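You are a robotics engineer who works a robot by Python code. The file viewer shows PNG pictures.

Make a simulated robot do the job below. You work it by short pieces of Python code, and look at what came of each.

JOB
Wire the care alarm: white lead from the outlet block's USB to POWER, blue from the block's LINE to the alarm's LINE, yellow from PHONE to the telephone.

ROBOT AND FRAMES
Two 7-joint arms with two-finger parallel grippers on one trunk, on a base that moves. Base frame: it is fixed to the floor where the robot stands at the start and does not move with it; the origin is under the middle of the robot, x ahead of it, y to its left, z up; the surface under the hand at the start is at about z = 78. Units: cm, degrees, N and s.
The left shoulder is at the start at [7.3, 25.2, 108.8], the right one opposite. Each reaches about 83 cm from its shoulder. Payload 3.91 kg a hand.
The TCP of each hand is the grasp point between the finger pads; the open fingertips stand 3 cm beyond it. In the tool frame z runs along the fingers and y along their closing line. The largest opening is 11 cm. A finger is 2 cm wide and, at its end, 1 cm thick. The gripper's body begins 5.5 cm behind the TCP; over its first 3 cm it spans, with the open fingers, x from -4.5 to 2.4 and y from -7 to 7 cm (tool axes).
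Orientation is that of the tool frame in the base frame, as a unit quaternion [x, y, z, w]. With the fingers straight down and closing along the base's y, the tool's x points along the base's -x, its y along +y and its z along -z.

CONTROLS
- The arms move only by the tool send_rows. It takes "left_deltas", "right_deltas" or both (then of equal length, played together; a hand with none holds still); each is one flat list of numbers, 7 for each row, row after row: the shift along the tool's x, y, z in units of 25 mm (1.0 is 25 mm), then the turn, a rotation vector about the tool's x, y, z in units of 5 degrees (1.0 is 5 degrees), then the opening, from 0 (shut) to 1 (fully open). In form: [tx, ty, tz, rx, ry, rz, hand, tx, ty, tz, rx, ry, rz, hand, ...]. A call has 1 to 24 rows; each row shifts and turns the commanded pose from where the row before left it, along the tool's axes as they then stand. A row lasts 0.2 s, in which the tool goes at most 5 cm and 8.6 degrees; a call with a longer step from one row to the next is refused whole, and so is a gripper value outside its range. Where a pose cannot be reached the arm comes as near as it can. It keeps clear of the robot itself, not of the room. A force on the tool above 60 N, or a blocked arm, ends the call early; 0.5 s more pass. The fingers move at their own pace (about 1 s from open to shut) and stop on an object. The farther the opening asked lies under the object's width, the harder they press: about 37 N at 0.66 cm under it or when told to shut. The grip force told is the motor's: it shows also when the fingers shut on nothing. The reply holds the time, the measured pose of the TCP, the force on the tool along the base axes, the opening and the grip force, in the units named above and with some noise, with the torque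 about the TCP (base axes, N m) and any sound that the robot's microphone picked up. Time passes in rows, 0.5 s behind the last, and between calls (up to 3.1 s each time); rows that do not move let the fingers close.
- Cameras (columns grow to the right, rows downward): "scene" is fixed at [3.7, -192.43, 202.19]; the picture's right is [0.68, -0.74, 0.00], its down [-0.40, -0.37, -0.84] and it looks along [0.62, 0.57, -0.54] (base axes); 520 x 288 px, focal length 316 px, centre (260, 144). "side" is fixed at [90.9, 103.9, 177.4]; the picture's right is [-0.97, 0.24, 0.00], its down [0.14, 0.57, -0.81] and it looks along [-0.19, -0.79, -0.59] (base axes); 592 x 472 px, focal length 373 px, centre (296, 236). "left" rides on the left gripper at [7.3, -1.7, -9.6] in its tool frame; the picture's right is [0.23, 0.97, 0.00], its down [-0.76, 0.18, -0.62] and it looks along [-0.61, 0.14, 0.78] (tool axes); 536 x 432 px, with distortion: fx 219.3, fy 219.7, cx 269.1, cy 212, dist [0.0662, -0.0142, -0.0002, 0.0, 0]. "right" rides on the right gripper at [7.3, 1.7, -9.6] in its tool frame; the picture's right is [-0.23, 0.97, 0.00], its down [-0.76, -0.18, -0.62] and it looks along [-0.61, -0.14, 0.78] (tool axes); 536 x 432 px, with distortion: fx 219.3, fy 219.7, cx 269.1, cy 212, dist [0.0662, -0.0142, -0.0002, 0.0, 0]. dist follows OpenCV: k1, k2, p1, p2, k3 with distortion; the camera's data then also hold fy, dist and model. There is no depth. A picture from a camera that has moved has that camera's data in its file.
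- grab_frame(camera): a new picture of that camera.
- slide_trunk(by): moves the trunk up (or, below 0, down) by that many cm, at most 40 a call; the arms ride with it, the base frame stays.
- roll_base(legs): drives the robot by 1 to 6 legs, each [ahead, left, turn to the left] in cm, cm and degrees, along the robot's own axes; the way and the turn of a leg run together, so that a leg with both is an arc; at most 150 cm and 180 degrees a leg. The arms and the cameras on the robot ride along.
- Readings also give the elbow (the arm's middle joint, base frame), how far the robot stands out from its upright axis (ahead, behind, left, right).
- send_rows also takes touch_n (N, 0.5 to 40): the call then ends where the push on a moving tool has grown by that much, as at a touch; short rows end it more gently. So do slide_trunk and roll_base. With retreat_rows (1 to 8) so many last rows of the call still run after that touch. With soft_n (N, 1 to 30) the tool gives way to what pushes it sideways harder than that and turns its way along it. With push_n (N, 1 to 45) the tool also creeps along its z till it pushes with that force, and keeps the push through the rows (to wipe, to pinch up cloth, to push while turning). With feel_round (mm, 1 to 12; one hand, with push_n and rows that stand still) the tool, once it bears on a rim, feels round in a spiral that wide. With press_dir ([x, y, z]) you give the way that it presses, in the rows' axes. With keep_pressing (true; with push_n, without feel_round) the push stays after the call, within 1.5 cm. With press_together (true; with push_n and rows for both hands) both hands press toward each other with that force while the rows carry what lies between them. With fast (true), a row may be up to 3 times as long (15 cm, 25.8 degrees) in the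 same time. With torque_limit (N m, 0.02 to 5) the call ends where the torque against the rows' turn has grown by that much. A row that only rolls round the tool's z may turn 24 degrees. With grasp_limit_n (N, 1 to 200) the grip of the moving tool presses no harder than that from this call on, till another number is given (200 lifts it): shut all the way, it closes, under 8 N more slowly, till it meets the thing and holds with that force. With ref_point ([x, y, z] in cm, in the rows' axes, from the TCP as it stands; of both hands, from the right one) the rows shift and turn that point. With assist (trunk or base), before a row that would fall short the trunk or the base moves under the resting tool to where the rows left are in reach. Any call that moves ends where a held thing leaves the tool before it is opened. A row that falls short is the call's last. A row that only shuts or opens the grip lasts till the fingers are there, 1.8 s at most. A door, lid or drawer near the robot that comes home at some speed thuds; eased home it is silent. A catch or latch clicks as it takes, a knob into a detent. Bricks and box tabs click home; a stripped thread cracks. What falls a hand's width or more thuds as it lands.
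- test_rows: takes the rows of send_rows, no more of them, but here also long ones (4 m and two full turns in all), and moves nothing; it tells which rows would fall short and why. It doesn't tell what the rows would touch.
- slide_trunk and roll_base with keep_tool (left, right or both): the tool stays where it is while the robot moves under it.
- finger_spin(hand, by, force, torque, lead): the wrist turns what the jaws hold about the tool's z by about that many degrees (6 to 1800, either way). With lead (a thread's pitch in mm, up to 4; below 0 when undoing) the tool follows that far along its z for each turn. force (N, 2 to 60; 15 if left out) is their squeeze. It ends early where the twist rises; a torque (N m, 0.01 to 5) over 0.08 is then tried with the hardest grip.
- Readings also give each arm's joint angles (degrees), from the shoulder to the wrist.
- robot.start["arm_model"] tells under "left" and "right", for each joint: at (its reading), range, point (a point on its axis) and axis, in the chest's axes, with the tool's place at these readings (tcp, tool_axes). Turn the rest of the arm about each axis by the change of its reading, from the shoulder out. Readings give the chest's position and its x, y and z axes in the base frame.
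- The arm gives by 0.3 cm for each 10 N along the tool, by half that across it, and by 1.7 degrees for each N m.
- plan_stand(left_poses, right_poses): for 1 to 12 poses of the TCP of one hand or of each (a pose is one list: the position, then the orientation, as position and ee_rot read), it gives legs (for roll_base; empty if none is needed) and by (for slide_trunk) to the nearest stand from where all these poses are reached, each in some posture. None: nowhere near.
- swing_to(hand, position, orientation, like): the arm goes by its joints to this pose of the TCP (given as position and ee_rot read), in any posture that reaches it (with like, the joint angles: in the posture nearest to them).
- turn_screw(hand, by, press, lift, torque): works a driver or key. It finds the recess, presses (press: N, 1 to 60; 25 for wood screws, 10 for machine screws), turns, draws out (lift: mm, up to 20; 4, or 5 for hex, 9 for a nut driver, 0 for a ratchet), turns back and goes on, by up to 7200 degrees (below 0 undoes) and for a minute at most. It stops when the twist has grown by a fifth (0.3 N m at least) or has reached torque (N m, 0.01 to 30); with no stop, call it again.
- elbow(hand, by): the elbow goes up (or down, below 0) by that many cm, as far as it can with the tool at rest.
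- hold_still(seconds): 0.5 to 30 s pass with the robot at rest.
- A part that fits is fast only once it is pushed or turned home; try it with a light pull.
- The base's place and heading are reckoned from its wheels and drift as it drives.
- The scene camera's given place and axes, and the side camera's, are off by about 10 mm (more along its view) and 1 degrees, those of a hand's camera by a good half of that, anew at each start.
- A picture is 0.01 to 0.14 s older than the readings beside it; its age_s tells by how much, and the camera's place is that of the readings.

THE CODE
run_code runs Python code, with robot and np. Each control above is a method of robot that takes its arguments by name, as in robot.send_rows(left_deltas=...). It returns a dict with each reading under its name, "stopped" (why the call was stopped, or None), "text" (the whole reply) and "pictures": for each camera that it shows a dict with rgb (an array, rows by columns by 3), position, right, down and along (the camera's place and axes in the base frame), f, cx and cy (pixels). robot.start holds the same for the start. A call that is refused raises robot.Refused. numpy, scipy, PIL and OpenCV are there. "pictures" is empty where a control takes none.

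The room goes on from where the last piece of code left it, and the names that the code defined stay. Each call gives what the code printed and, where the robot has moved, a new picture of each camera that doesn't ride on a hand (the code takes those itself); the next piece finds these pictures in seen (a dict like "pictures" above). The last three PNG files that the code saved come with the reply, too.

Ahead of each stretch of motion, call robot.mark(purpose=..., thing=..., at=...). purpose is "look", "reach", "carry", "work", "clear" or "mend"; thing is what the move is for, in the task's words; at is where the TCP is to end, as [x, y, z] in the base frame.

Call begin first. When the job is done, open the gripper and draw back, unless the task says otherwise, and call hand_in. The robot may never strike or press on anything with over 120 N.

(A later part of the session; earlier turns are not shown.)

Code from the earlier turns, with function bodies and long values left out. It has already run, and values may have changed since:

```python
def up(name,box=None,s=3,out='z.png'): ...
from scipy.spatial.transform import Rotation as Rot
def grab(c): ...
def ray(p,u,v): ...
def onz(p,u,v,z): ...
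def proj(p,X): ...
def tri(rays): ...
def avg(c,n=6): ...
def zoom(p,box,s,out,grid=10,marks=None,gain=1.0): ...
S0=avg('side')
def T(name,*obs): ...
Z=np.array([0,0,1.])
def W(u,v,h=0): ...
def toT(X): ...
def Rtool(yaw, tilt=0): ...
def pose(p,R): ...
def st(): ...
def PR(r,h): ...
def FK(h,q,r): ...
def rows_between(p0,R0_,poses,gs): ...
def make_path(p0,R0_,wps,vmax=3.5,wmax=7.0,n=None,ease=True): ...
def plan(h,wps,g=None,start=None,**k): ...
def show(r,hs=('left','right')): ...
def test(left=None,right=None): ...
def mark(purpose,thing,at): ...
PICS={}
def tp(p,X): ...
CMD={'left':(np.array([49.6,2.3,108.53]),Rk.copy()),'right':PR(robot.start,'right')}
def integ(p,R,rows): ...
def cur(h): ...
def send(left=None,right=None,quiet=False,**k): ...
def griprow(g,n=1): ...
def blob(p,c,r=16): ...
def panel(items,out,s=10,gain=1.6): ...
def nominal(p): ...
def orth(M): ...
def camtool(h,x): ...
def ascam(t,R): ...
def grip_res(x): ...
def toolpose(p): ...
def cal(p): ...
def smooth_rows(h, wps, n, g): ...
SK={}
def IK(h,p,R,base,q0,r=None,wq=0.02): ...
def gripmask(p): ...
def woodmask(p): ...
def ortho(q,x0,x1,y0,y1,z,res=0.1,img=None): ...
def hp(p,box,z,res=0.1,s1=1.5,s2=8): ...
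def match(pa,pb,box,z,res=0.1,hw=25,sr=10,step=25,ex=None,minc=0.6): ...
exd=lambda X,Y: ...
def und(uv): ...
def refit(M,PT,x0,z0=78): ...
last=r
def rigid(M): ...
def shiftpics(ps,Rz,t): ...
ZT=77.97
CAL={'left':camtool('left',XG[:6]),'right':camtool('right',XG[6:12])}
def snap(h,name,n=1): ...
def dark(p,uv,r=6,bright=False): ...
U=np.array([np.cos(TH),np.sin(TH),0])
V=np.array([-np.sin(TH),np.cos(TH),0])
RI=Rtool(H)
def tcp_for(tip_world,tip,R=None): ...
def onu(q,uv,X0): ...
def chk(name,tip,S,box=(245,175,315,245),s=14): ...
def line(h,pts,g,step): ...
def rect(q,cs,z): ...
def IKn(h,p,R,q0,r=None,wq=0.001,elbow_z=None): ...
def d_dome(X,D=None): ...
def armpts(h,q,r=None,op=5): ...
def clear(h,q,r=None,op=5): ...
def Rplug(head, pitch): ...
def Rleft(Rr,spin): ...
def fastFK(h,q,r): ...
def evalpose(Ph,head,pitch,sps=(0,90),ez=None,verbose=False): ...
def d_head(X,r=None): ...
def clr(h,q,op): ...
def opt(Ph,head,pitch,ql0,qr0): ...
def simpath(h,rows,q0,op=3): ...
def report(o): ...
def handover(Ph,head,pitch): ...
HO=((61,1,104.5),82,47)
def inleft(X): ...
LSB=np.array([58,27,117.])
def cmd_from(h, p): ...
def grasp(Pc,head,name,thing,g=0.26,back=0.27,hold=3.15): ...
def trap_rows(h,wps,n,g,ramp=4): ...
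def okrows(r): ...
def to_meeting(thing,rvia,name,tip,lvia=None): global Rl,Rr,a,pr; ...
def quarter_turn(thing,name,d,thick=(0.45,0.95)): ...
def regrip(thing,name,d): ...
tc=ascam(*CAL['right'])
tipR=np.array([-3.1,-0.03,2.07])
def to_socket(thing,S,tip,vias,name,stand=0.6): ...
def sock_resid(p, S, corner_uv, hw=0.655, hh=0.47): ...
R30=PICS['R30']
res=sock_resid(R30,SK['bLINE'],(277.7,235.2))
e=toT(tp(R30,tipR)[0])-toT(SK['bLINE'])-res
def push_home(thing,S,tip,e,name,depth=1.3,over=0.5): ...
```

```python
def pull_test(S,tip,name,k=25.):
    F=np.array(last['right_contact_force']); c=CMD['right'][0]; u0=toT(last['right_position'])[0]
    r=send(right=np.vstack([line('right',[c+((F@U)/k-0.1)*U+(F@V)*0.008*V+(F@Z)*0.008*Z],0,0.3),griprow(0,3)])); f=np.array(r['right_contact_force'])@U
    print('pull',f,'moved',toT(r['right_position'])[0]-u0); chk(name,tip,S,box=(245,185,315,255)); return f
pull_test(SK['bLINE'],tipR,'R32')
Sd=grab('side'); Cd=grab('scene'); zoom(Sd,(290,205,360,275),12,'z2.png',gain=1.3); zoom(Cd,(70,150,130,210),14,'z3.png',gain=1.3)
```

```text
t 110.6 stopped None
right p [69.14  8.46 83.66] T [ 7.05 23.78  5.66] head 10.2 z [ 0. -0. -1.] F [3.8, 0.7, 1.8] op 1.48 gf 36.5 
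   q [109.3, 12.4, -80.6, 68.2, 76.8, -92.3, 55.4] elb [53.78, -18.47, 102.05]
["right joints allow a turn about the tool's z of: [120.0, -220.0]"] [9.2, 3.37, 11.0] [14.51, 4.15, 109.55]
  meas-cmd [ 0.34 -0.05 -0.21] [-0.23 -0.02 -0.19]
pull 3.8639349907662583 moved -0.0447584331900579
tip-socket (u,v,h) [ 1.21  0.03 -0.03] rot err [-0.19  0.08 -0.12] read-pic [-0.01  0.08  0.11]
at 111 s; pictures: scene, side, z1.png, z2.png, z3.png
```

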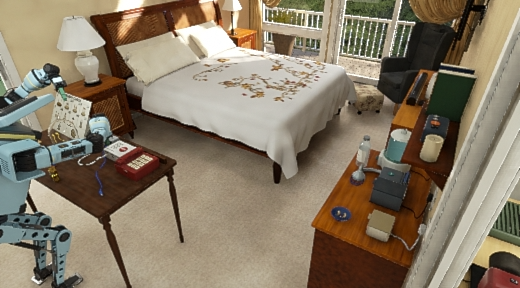

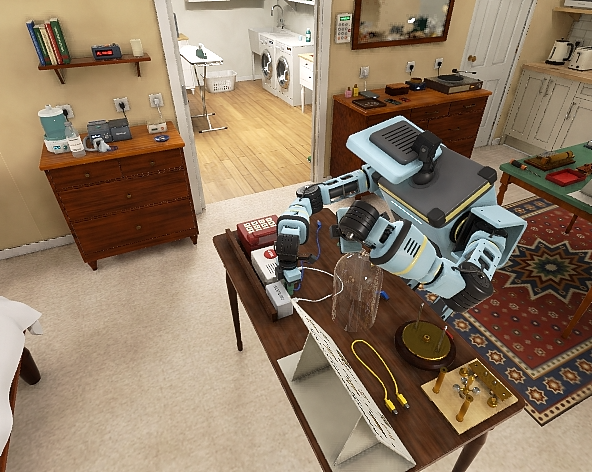

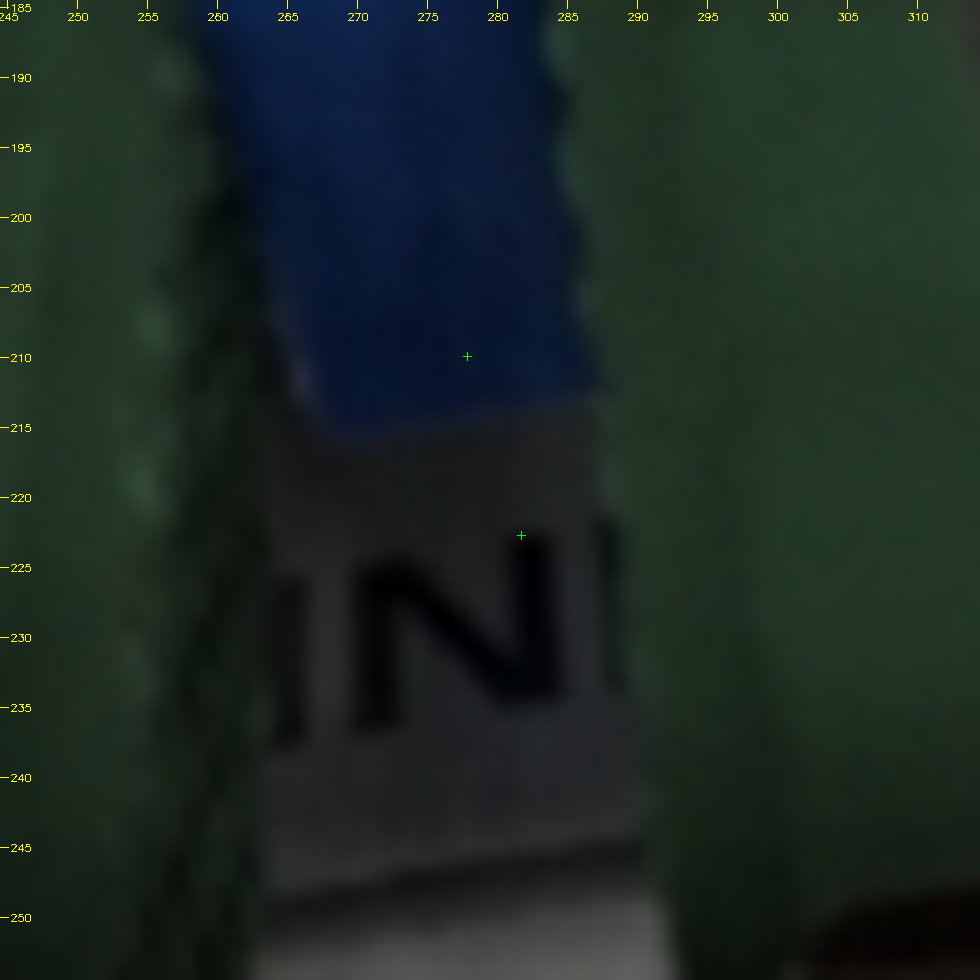

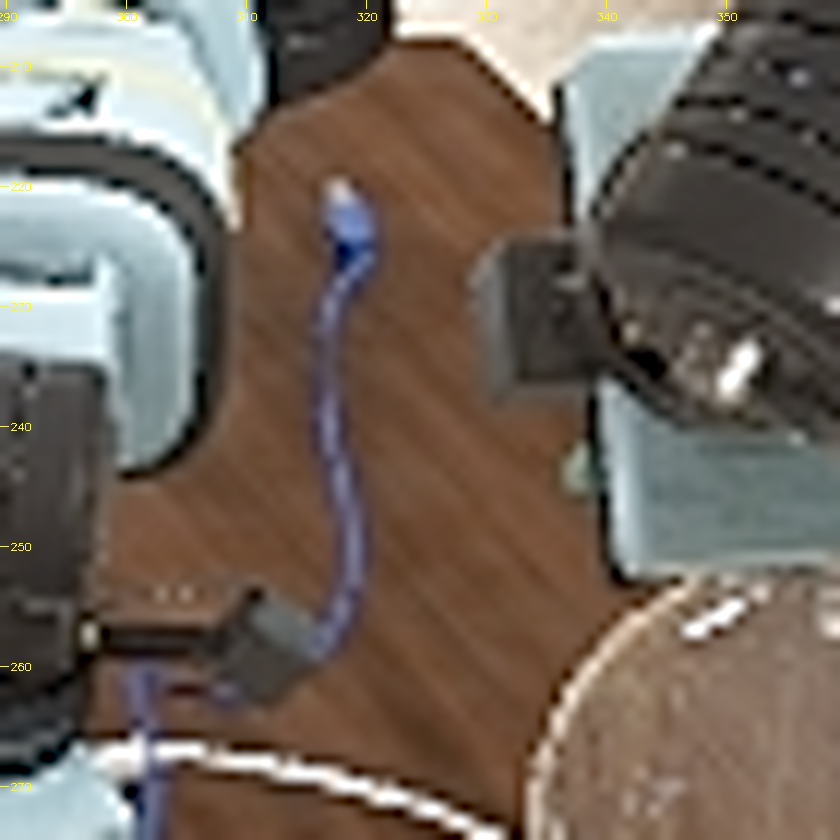

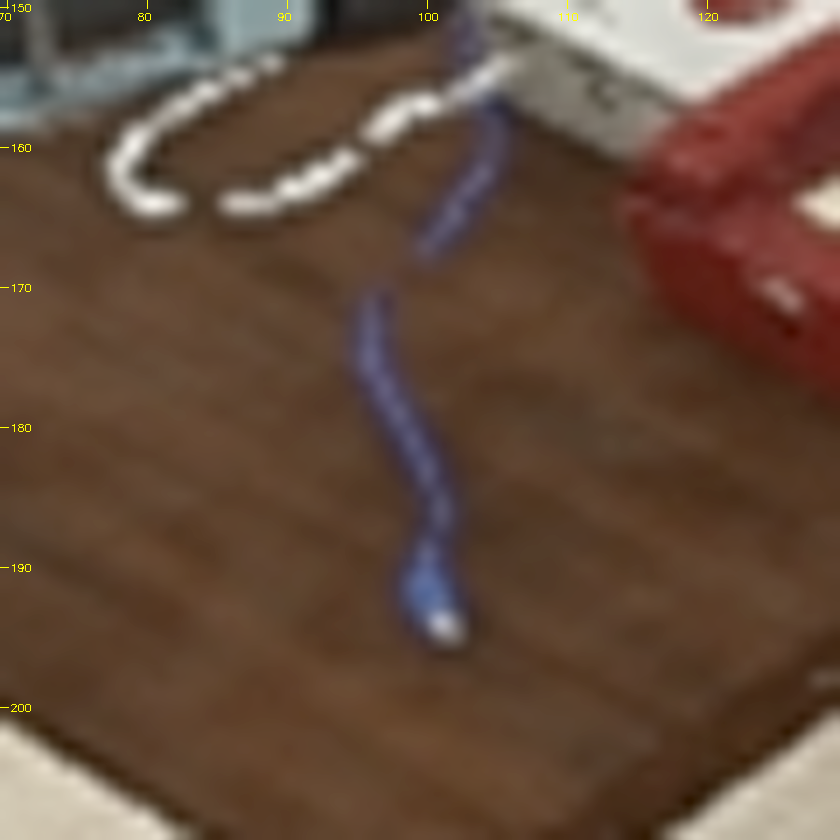

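```python
def release(thing,g=0.28):
    F=np.array(last['right_contact_force']); c=CMD['right'][0]
    mark('clear',thing,c+[0,0,4]); send(right=np.vstack([line('right',[c+F*0.03],0,0.3),griprow(g)]),quiet=True)
a_=onz(Sd,319,225,78.9); b_=onz(Sd,317.7,220.3,78.9); print(a_,b_,np.degrees(np.arctan2(*(b_-a_)[1::-1])), 'old b1 by side',onz(S0,318.7,223,78.9))
a_=onz(Cd,100,190.5,78.9); b_=onz(Cd,101.3,194.3,78.9); print(a_,b_,np.degrees(np.arctan2(*(b_-a_)[1::-1])))
release("blue lead, at the block's LINE")
Rb1=Rtool(-90); Pb=np.array([44.0,-32.6,85.3])
mark('reach','blue lead, its other plug',[44,-32.6,81.1])
c=CMD['right'][0]; qR=np.array(last['right_joint angles'])
rows=trap_rows('right',[(c-0.6*U+[0,0,3.8],RI),(W(0,19,11.5),Rtool(0)),(W(-11,4,11.5),Rtool(-38)),(Pb,Rb1)],24,0.3)
report(simpath('right',rows,qR))
if okrows(rows) and test(right=rows):
    r=send(right=rows)
    p=snap('right','R33'); q=cal(p); zoom(p,(0,0,536,300),2,'z1.png',grid=20,gain=1.1); zoom(p,(215,100,335,205),10,'z2.png',gain=1.2)
```

```text
[ 46.01 -34.09  78.9 ] [ 45.47 -38.06  78.9 ] -97.7199867700492 old b1 by side [ 45.67 -35.74  78.9 ]
[ 44.26 -28.42  78.9 ] [ 43.28 -32.22  78.9 ] -104.39283545554592
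  meas-cmd [ 0.12 -0.02 -0.31] [-0.33 -0.15 -0.07]
 min dome 6.4 head 14.4 err 0.0 end q [ 95. 105. -78. 142.  84. -77. 140.] elb [ 22.46 -53.51 111.51] q6 [-93, -97, -100, -100, -98, -94, -87, -79]
 max step 5.5 deg 3.2 cm
TEST 24 every row is in reach
t 116.5 stopped None
right p [ 43.91 -32.41  85.31] T [-25.15 -11.87   7.31] head -90.6 z [-0.01 -0.01 -1.  ] F [0.4, 0.5, -0.3] op 3.27 gf 0.0 
   q [94.1, 104.8, -75.6, 142.9, 84.5, -77.9, 141.0] elb [22.54, -53.7, 111.14]
["right joints allow a turn about the tool's z of: [30.0, -310.0]"] [9.19, 3.37, 11.0] [14.5, 4.1, 109.09]
  meas-cmd [-0.09  0.19  0.01] [-0.4   0.4  -0.57]
at 116 s; pictures: scene, side, z1.png, z2.png
```

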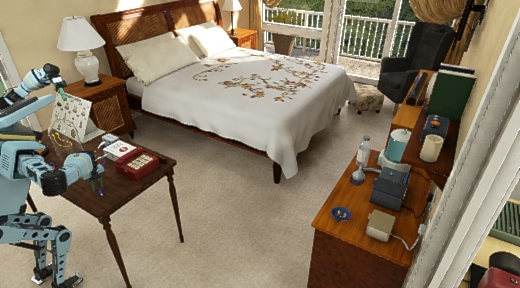

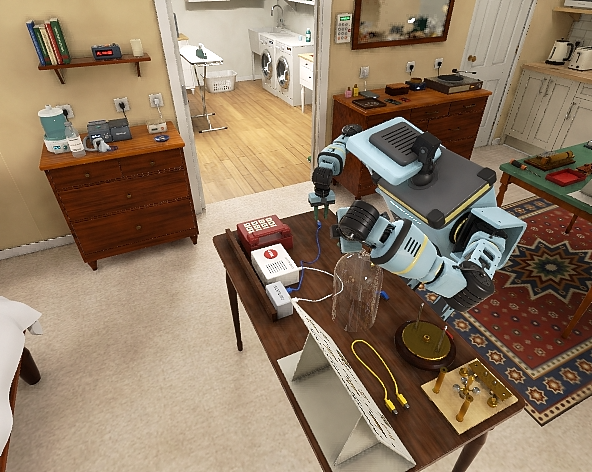

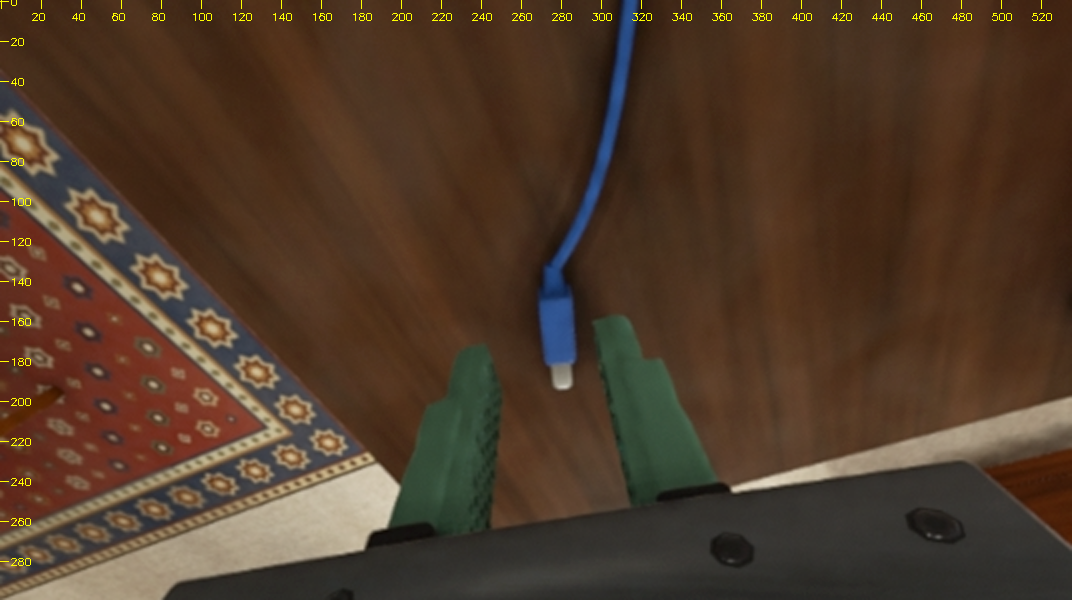

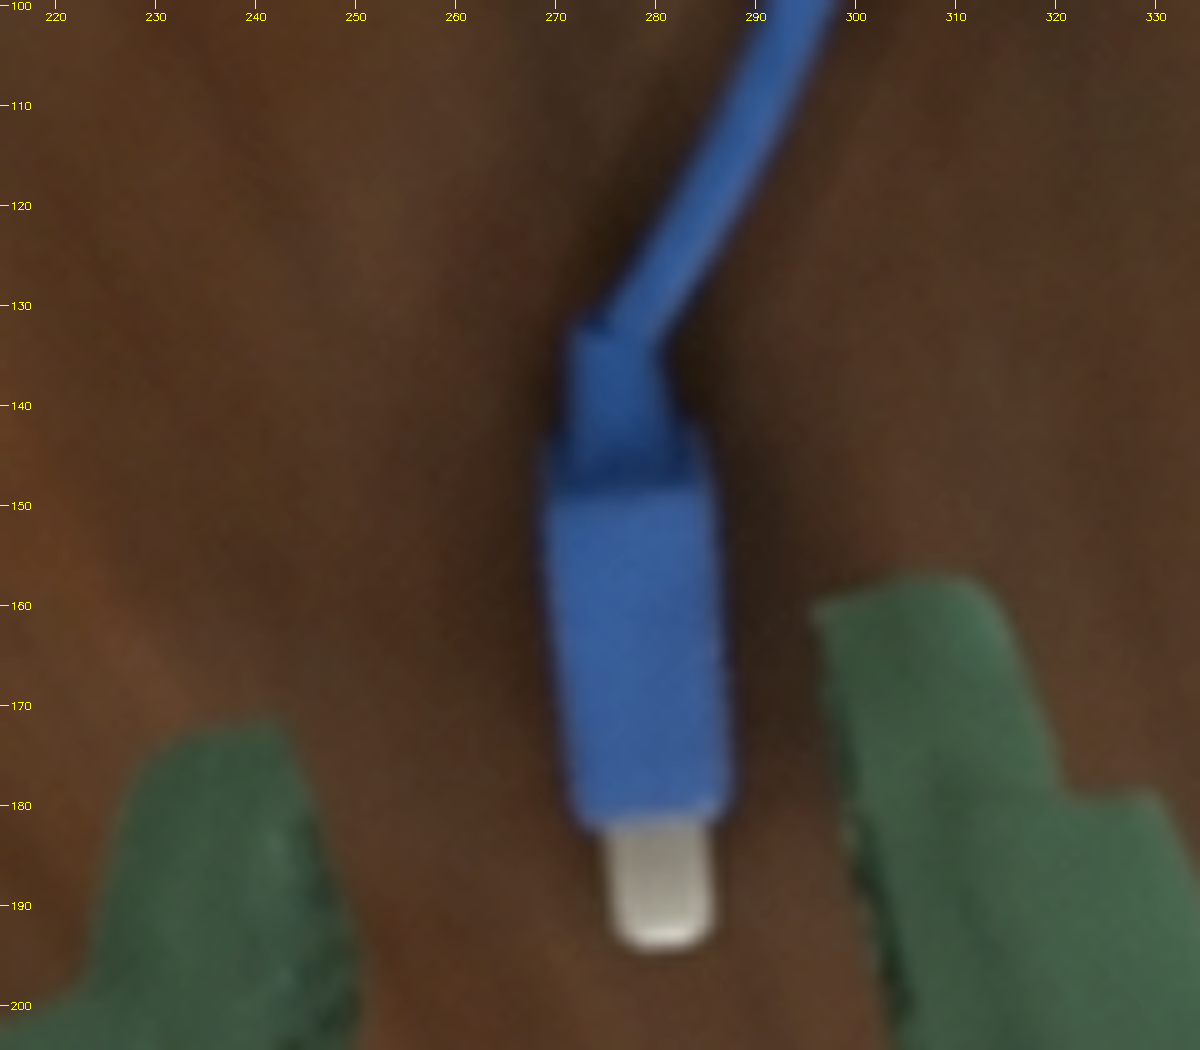

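```python
def rectv(q,cs,z):
    P=[onz(q,*c,z) for c in cs]; a=(P[1]-P[0]+P[2]-P[3])/2; L=np.linalg.norm(a); a/=L; n=np.cross(Z,a); h=np.degrees(np.arctan2(a[1],a[0]))
    print('len',L,'wid',((P[3]-P[0]+P[2]-P[1])/2)@n,'head',h,'c',np.mean(P,0)); return np.mean(P,0),h
R33=PICS['R33']; Pc,hd=rectv(cal(R33),[(268.7,150),(271.7,182.7),(287.7,180.7),(285.5,148)],79.55)
cmd_from('right',R33)
p=grasp(Pc,hd,'R34','blue lead, its other plug',back=0.3)
zoom(p,(230,130,330,240),10,'z2.png',gain=1.3,marks=proj(cal(p),tp(p,[[-2.92,-0.05,2.3-0.58],[-1.65,-0.05,2.3-0.8],[1.15,-0.05,2.3-0.8]])))
if 1.0<last['right_opening']<1.25:
    tipR=np.array([-2.95,-0.05,p['tool'][0][2]-ZT-0.8]); c=CMD['right'][0]
    def to_meeting2(thing,rows_first,rvia,name,tip):
        r=send(right=rows_first,quiet=True); to_meeting(thing,rvia,name,tip)
    to_meeting('blue lead',[(c+[0.5,1.0,4],Rtool(hd+14)),(np.array([53,-16,94.]),Rtool(-2,18))],'m2',tipR)
```

```text
len 2.7575607258178656 wid 1.2685132094783391 head -97.57463685386809 c [ 44.37 -33.14  79.55]
t 118.6 stopped None
right p [ 44.27 -32.91  81.17] T [-24.88 -12.42   3.17] head -97.5 z [-0.  0. -1.] F [0.5, 0.2, -0.2] op 1.11 gf 37.0 
   q [89.4, 102.7, -80.9, 140.0, 77.3, -70.9, 148.5] elb [23.69, -53.85, 111.02]
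["right joints allow a turn about the tool's z of: [20.0, -320.0]"] [9.19, 3.37, 11.0] [14.51, 4.1, 109.09]
  meas-cmd [-0.14 -0.06  0.05] [0.01 0.16 0.03]
 min dome 9.5 head 6.8 err 0.0 end q [138.  13. -88.  71. 137. -72. 128.] elb [ 41.51  39.84 117.88] q6 [-98, -98, -96, -93, -89, -85, -79, -73]
 min dome 15.2 head 8.8 err 0.53 end q [ 93.  38. -31. 114.  90. -88.  -7.] elb [ 49.33 -34.67  97.74] q6 [-72, -81, -93, -113, -113, -102, -92, -88]
 max step 5.4 deg 1.5 cm
 max step 8.6 deg 2.3 cm
at 119 s; pictures: scene, side, z2.png
```

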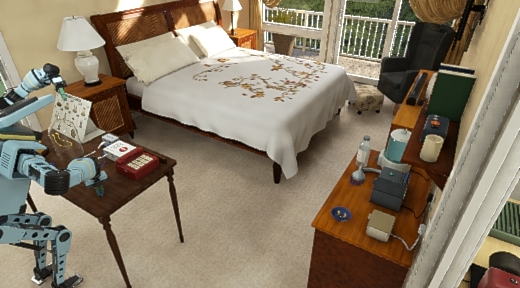

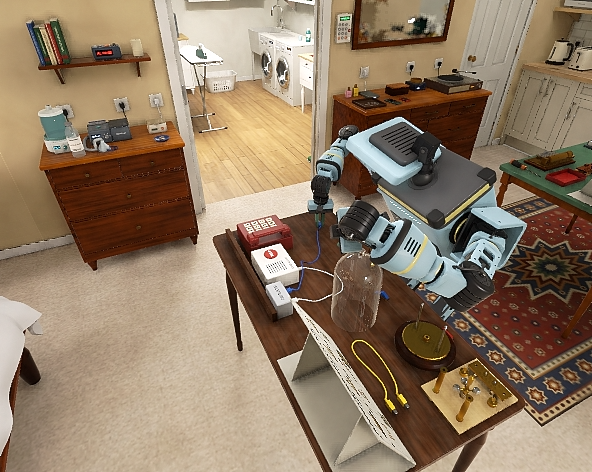

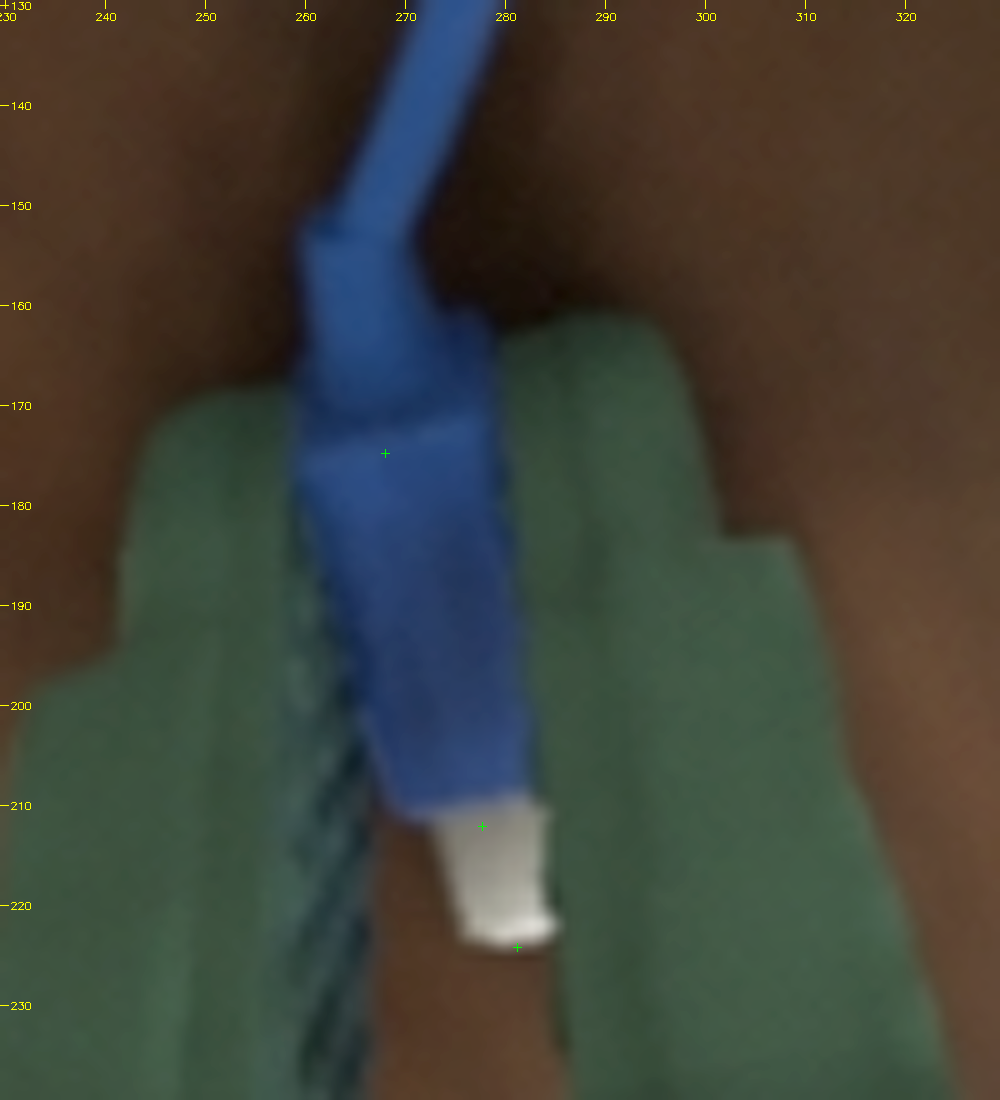

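```python
def ccw_mid(Ra,Rb_,f):
    w=Rot.from_matrix(Rb_@Ra.T).as_rotvec()
    if w[2]<0: w=w*(1-2*np.pi/np.linalg.norm(w))
    return Rot.from_rotvec(w*f).as_matrix()@Ra, np.degrees(np.linalg.norm(w))
pr,Rr,a,Rl=handover(*HO); c,Rc=CMD['right']
R1_=Rtool(hd+12); Rm,ang=ccw_mid(R1_,Rr,0.5); print(ang)
tipR=np.array([-2.87,-0.05,2.38])
_tr=trap_rows
def trap_rows(h,wps,n,g,ramp=4): return _tr(h,wps,n,g,ramp=2 if ramp==3 else ramp)
to_meeting('blue lead',[(c+[0.5,1.0,3.5],R1_),(np.array([53.5,-17,95.]),Rm)],'m2',tipR)
trap_rows=_tr
```

```text
168.6087596322299
 min dome 9.5 head 6.8 err 0.0 end q [138.  13. -88.  71. 137. -72. 128.] elb [ 41.51  39.84 117.88] q6 [-98, -98, -96, -93, -89, -85, -79, -73]
 min dome 15.2 head 10.5 err 1.39 end q [-19. 128.  60. 114. 132. -40. -27.] elb [ 43.48 -41.16 121.3 ] q6 [-72, -76, -56, -39, -36, -28, -28, -35]
 max step 5.4 deg 1.5 cm
 max step 8.1 deg 2.2 cm
TEST 24 right hand would fall short: row 4, 5, 6 (row 4: joint 4 at its end (1 is at the shoulder); short by 0.4 cm and 2.0 degrees; another posture of the arm reaches the last pose; with assist the robot looks for a place from which the rows are in reach)
at 119 s; pictures: scene, side
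```

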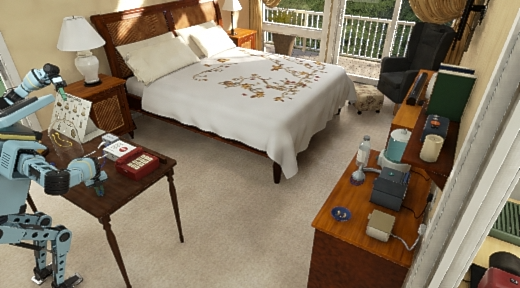

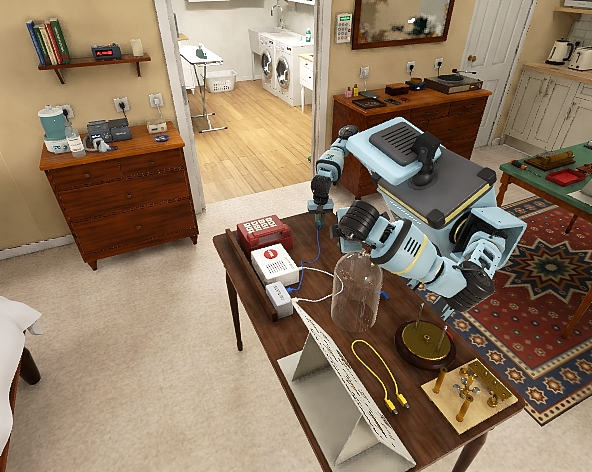

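```python
def yaw_tilt(head,f):
    ax=Rr[:,1]; return Rot.from_rotvec(-ax*np.radians(HO[2])*f).as_matrix()@Rtool(head)
print(np.abs(yaw_tilt(HO[1],1)-Rr).max())
vias=[(c+[1.2,1.0,3.0],yaw_tilt(hd+16,0)),(np.array([50,-25,89.]),yaw_tilt(-45,0.1)),(np.array([55,-16,95.5]),yaw_tilt(0,0.38)),(np.array([58.5,-7.5,101.5]),yaw_tilt(42,0.69))]
def trap_rows(h,wps,n,g,ramp=4): return _tr(h,wps,n,g,ramp=1.7 if ramp==3 else ramp)
to_meeting('blue lead',vias,'m2',tipR)
trap_rows=_tr
```

```text
1.3877787807814457e-17
 min dome 9.5 head 6.8 err 0.0 end q [138.  13. -88.  71. 137. -72. 128.] elb [ 41.51  39.84 117.88] q6 [-98, -98, -96, -93, -89, -85, -79, -73]
 min dome 15.2 head 10.4 err 0.0 end q [107.  50. -52. 114. 100. -72.  -8.] elb [ 48.18 -39.32 104.16] q6 [-72, -79, -86, -86, -86, -83, -79, -74]
 max step 5.4 deg 1.5 cm
 max step 8.2 deg 2.3 cm
TEST 24 every row is in reach
t 123.8 stopped None
left p [ 61.69   6.36 110.08] T [-0.66 23.06 32.08] head 82.0 z [-0.1  -0.67 -0.73] F [-0.5, -0.5, 0.1] op 2.38 gf 0.0 
   q [137.5, 13.3, -88.6, 71.6, 136.9, -72.1, 128.4] elb [41.63, 39.91, 118.28]
right p [ 60.63  -0.73 106.02] T [-2.98 16.28 28.02] head 82.0 z [ 0.1   0.73 -0.68] F [-0.6, -0.8, -0.7] op 1.11 gf 36.8 
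   q [106.4, 50.1, -52.5, 114.4, 99.8, -71.1, -8.7] elb [47.8, -39.65, 104.36]
["left joints allow a turn about the tool's z of: [310.0, -60.0]", "right joints allow a turn about the tool's z of: [180.0, -160.0]"] [9.19, 3.37, 10.9] [14.39, 4.17, 109.58]
  meas-cmd [-0.06 -0.01 -0.23] [ 0.18  0.23 -0.03]
  meas-cmd [-0.13 -0.03 -0.08] [0.22 0.18 0.04]
{'dome': 9.6, 'head': 7.0, 'table': 24.1} {'dome': 14.5, 'head': 10.7, 'table': 20.1}
body front in left tool [ 0.08 -0.09  6.27]
at 124 s; pictures: scene, side, z1.png
```

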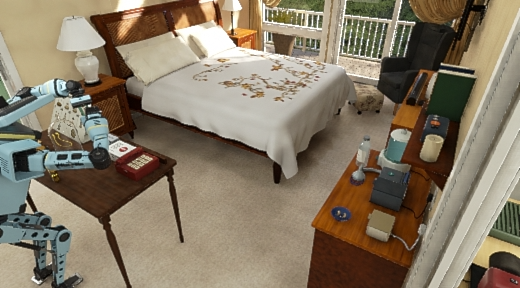

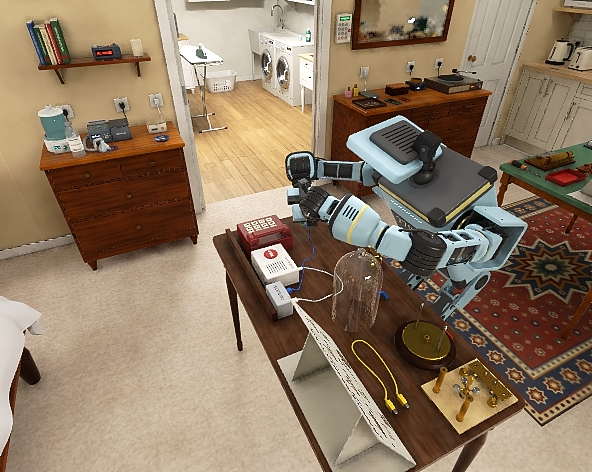

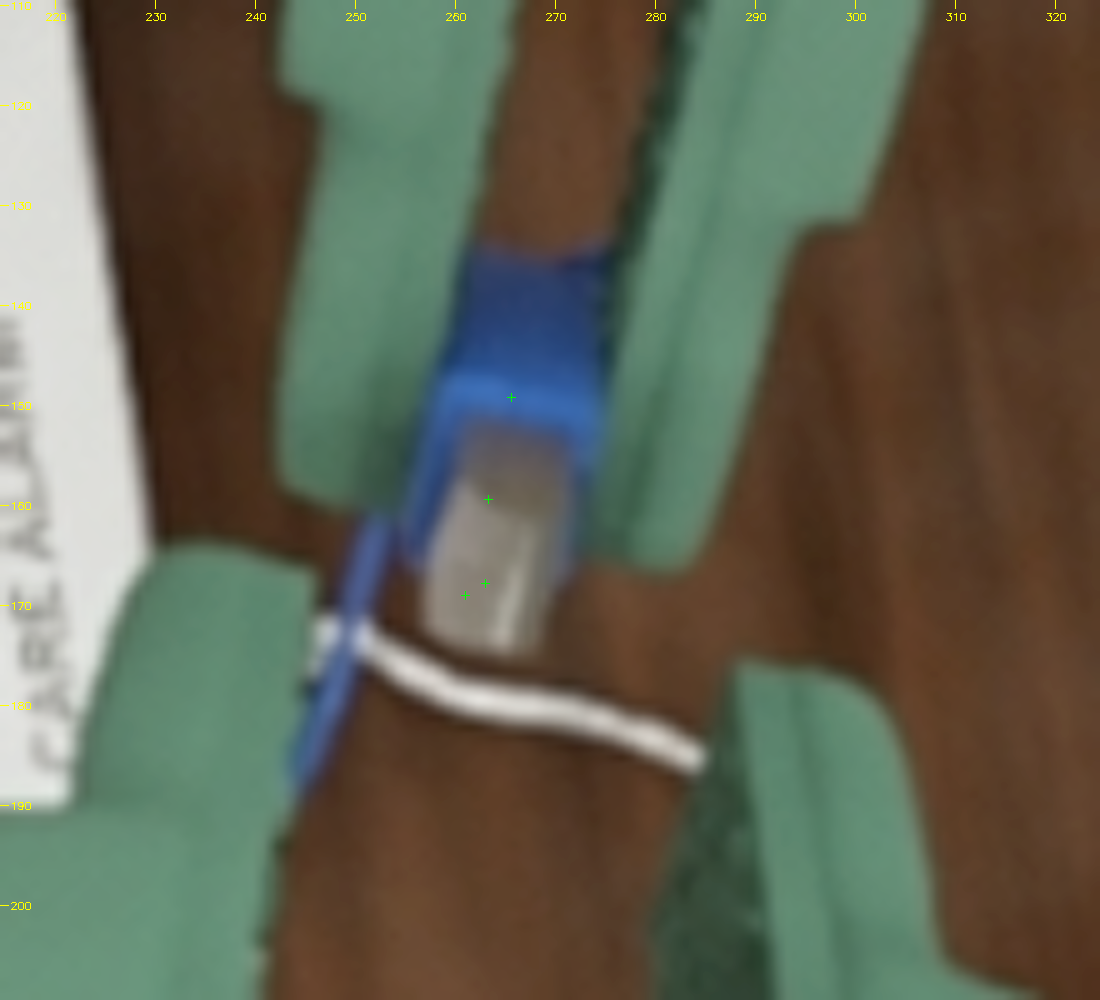

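```python
quarter_turn('blue lead','q2',np.array([0.1,0.0,3.27]))
```

```text
t 125.8 stopped None
left p [ 61.45   4.08 108.06] T [-1.31 20.86 30.06] head 81.8 z [-0.1  -0.68 -0.73] F [-0.7, -0.5, -0.1] op 0.67 gf 37.3 
   q [135.6, 11.7, -89.2, 73.4, 134.9, -68.3, 129.5] elb [42.19, 39.05, 117.18]
["left joints allow a turn about the tool's z of: [310.0, -50.0]"] [9.19, 3.37, 10.9] [14.4, 4.18, 109.58]
  meas-cmd [ 0.02 -0.01  0.07] [-0.09 -0.07 -0.16]
right F [0.4, 0.4, -0.5]
  meas-cmd [-0.13 -0.04 -0.1 ] [0.15 0.26 0.07]
t 128.6 stopped None
left p [ 61.31   4.18 107.95] T [-1.43 20.98 29.95] head -8.2 z [-0.09 -0.67 -0.74] F [-0.9, -0.2, -0.1] op 0.67 gf 36.5 
   q [127.0, 10.3, -75.2, 73.5, 120.9, -75.8, 45.8] elb [43.1, 38.53, 112.96]
right p [ 60.75  -0.76 105.76] T [-2.87 16.22 27.76] head 82.1 z [ 0.1   0.73 -0.68] F [0.7, 0.2, -0.2] op 3.3 gf 0.0 
   q [105.9, 50.3, -52.6, 114.6, 99.5, -70.8, -8.7] elb [47.72, -39.72, 104.45]
["left joints allow a turn about the tool's z of: [220.0, -140.0]", "right joints allow a turn about the tool's z of: [180.0, -160.0]"] [9.19, 3.37, 10.9] [14.39, 4.18, 109.61]
  meas-cmd [-0.12  0.09 -0.04] [ 0.41 -0.14 -0.1 ]
  meas-cmd [-0.    0.   -0.06] [0.15 0.26 0.07]
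plug axis in right tool [[-1.83 -0.05  2.13]
 [ 0.97 -0.06  2.14]]
at 129 s; pictures: scene, side, z1.png, z2.png
```

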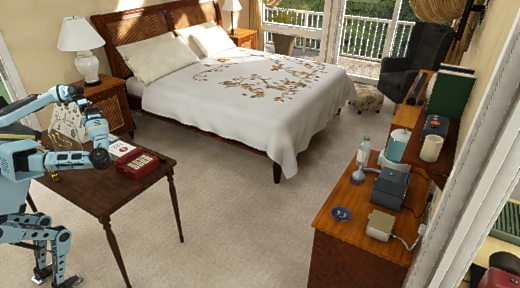

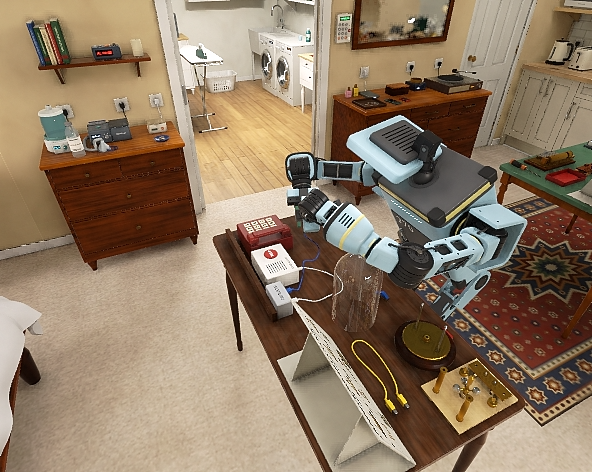

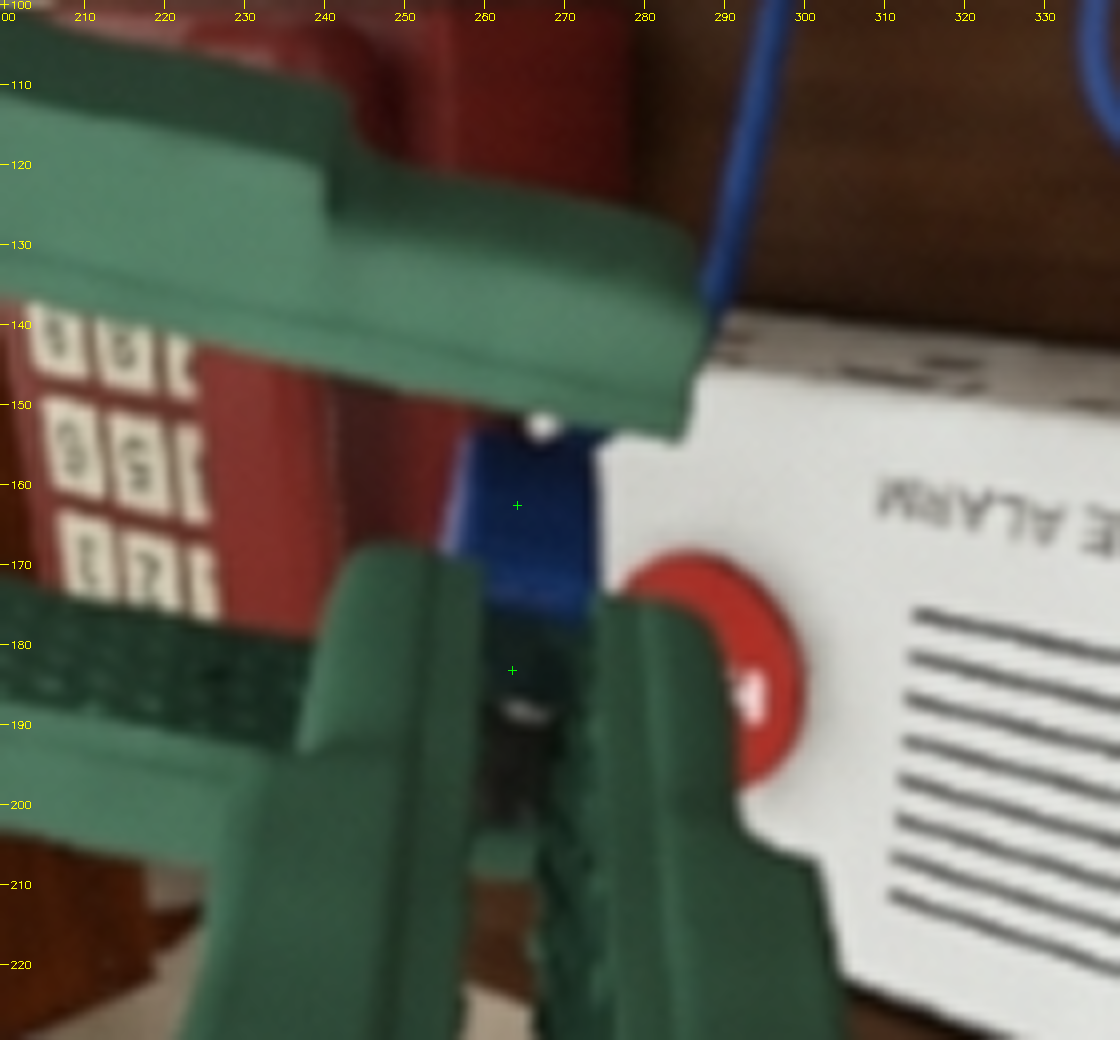

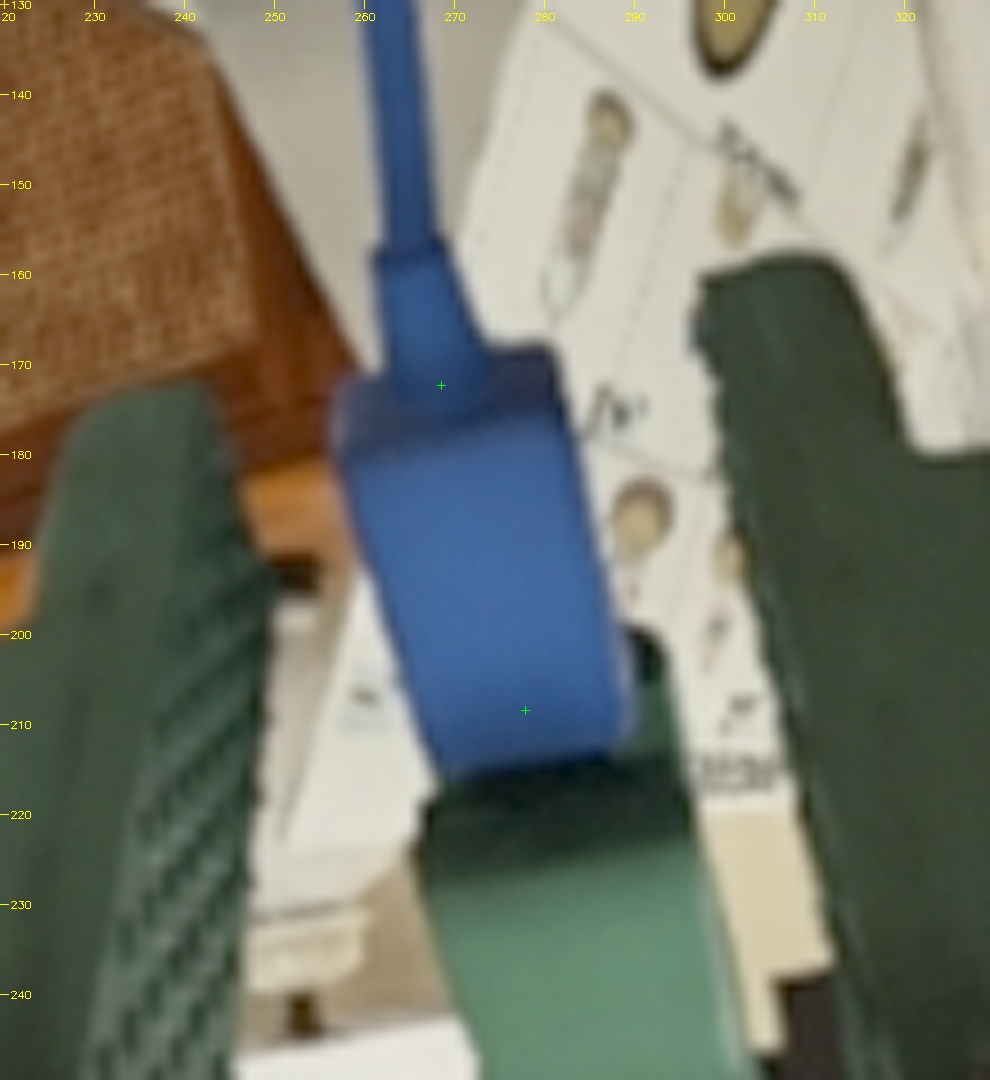

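```python
regrip('blue lead','g2',[0,0,-0.05])
```

```text
t 129.6 stopped None
right p [ 60.72  -0.91 105.68] T [-2.92 16.08 27.68] head 82.1 z [ 0.1   0.73 -0.68] F [-1.4, -0.4, 1.1] op 1.49 gf 37.2 
   q [105.8, 50.4, -52.5, 114.6, 99.6, -70.8, -8.9] elb [47.66, -39.61, 104.24]
["right joints allow a turn about the tool's z of: [180.0, -160.0]"] [9.19, 3.37, 10.9] [14.39, 4.18, 109.61]
  meas-cmd [-0.03 -0.11 -0.17] [0.3  0.24 0.07]
left F [0.7, 0.0, -1.6]
  meas-cmd [-0.16 -0.04 -0.12] [ 0.45 -0.16  0.16]
[[264.62 171.34]
 [264.81 162.53]
 [265.15 146.49]] [[281.14 221.  ]
 [277.49 206.77]
 [267.97 169.48]]
at 131 s; pictures: scene, side, z1.png, z2.png
```

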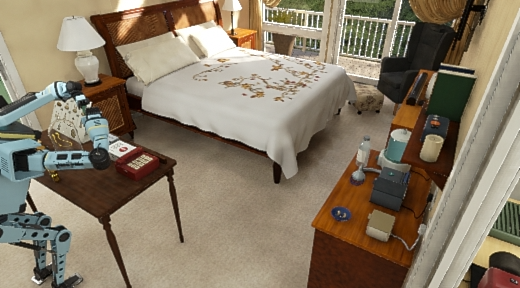

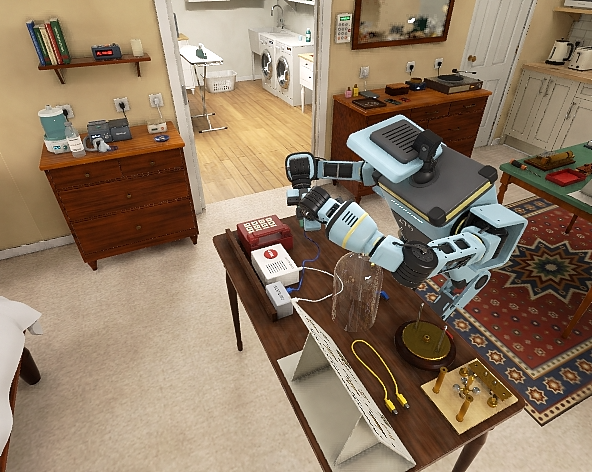

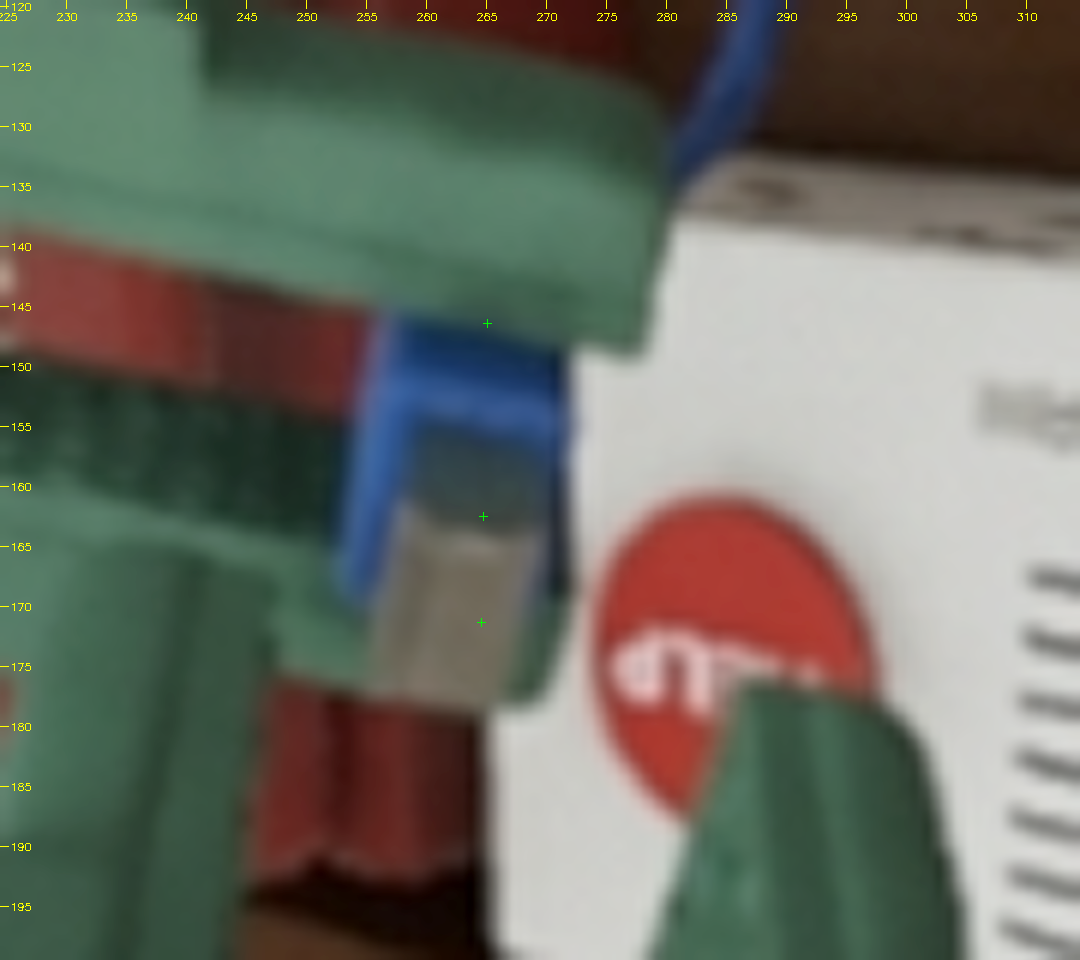

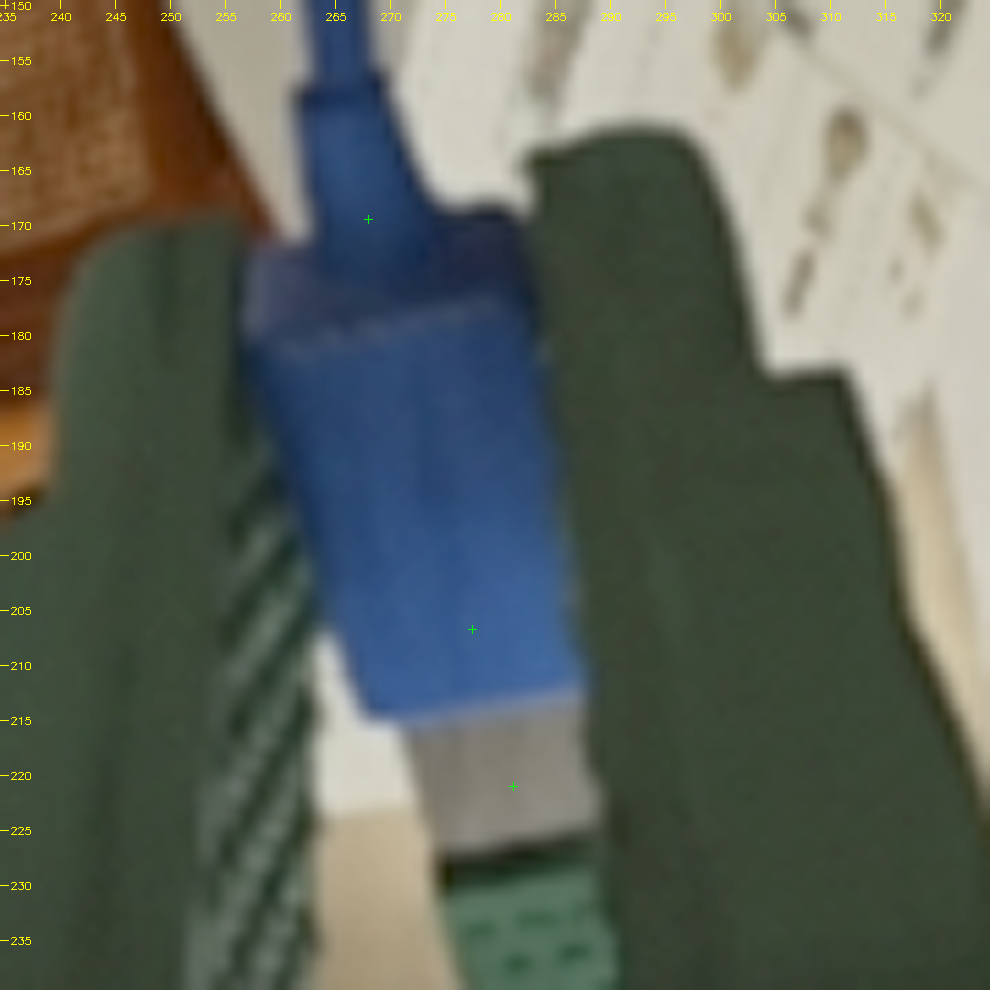

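```python
tipR=np.array([-3.05,-0.04,2.0])
to_socket("blue lead, to the alarm's LINE",SK['LINE'],tipR,[(W(-10,8,18),Rtool(52,19)),(W(-9,6.5,9.5),Rtool(22,2)),(W(-6.8,8.6,6.6),RI)],'R35')
```

```text
min dome 15.3 head 10.2 err 0.0 end q [100.  44. -74. 107.  76. -96.  62.] elb [ 49.19 -36.15 100.34] q6 [-70, -72, -77, -85, -92, -96, -96, -95]
 max step 5.9 deg 1.8 cm
TEST 24 every row is in reach
t 136.3 stopped None
left p [ 57.97  26.95 117.14] T [-0.6  43.98 39.14] head -7.9 z [-0.09 -0.67 -0.74] F [-0.7, -0.1, -0.2] op 2.18 gf 0.2 
   q [132.0, 35.2, -67.8, 75.5, 131.0, -97.6, 37.1] elb [35.71, 51.0, 115.41]
right p [61.29 -8.   83.36] T [-3.64  9.01  5.36] head 10.8 z [-0.  0. -1.] F [0.3, -1.7, -0.5] op 1.49 gf 37.3 
   q [99.2, 43.7, -73.5, 107.5, 75.8, -95.8, 61.2] elb [49.13, -36.24, 100.44]
["left joints allow a turn about the tool's z of: [220.0, -150.0]", "right joints allow a turn about the tool's z of: [120.0, -230.0]"] [9.19, 3.37, 10.9] [14.52, 4.08, 109.79]
  meas-cmd [-0.03 -0.05  0.14] [ 0.46 -0.05  0.12]
  meas-cmd [-0.12 -0.12 -0.2 ] [0.09 0.24 0.38]
{'dome': 10.1, 'head': 10.3, 'table': 24.3} {'dome': 17.3, 'head': 19.6, 'table': 2.0}
tip-socket (u,v,h) [-0.7  -0.02 -0.23] rot err [0.26 0.11 0.24] read-pic [-0.08 -0.11  0.06]
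[[283.84 232.09]
 [281.52 222.88]]
at 136 s; pictures: scene, side, z1.png, z2.png
```

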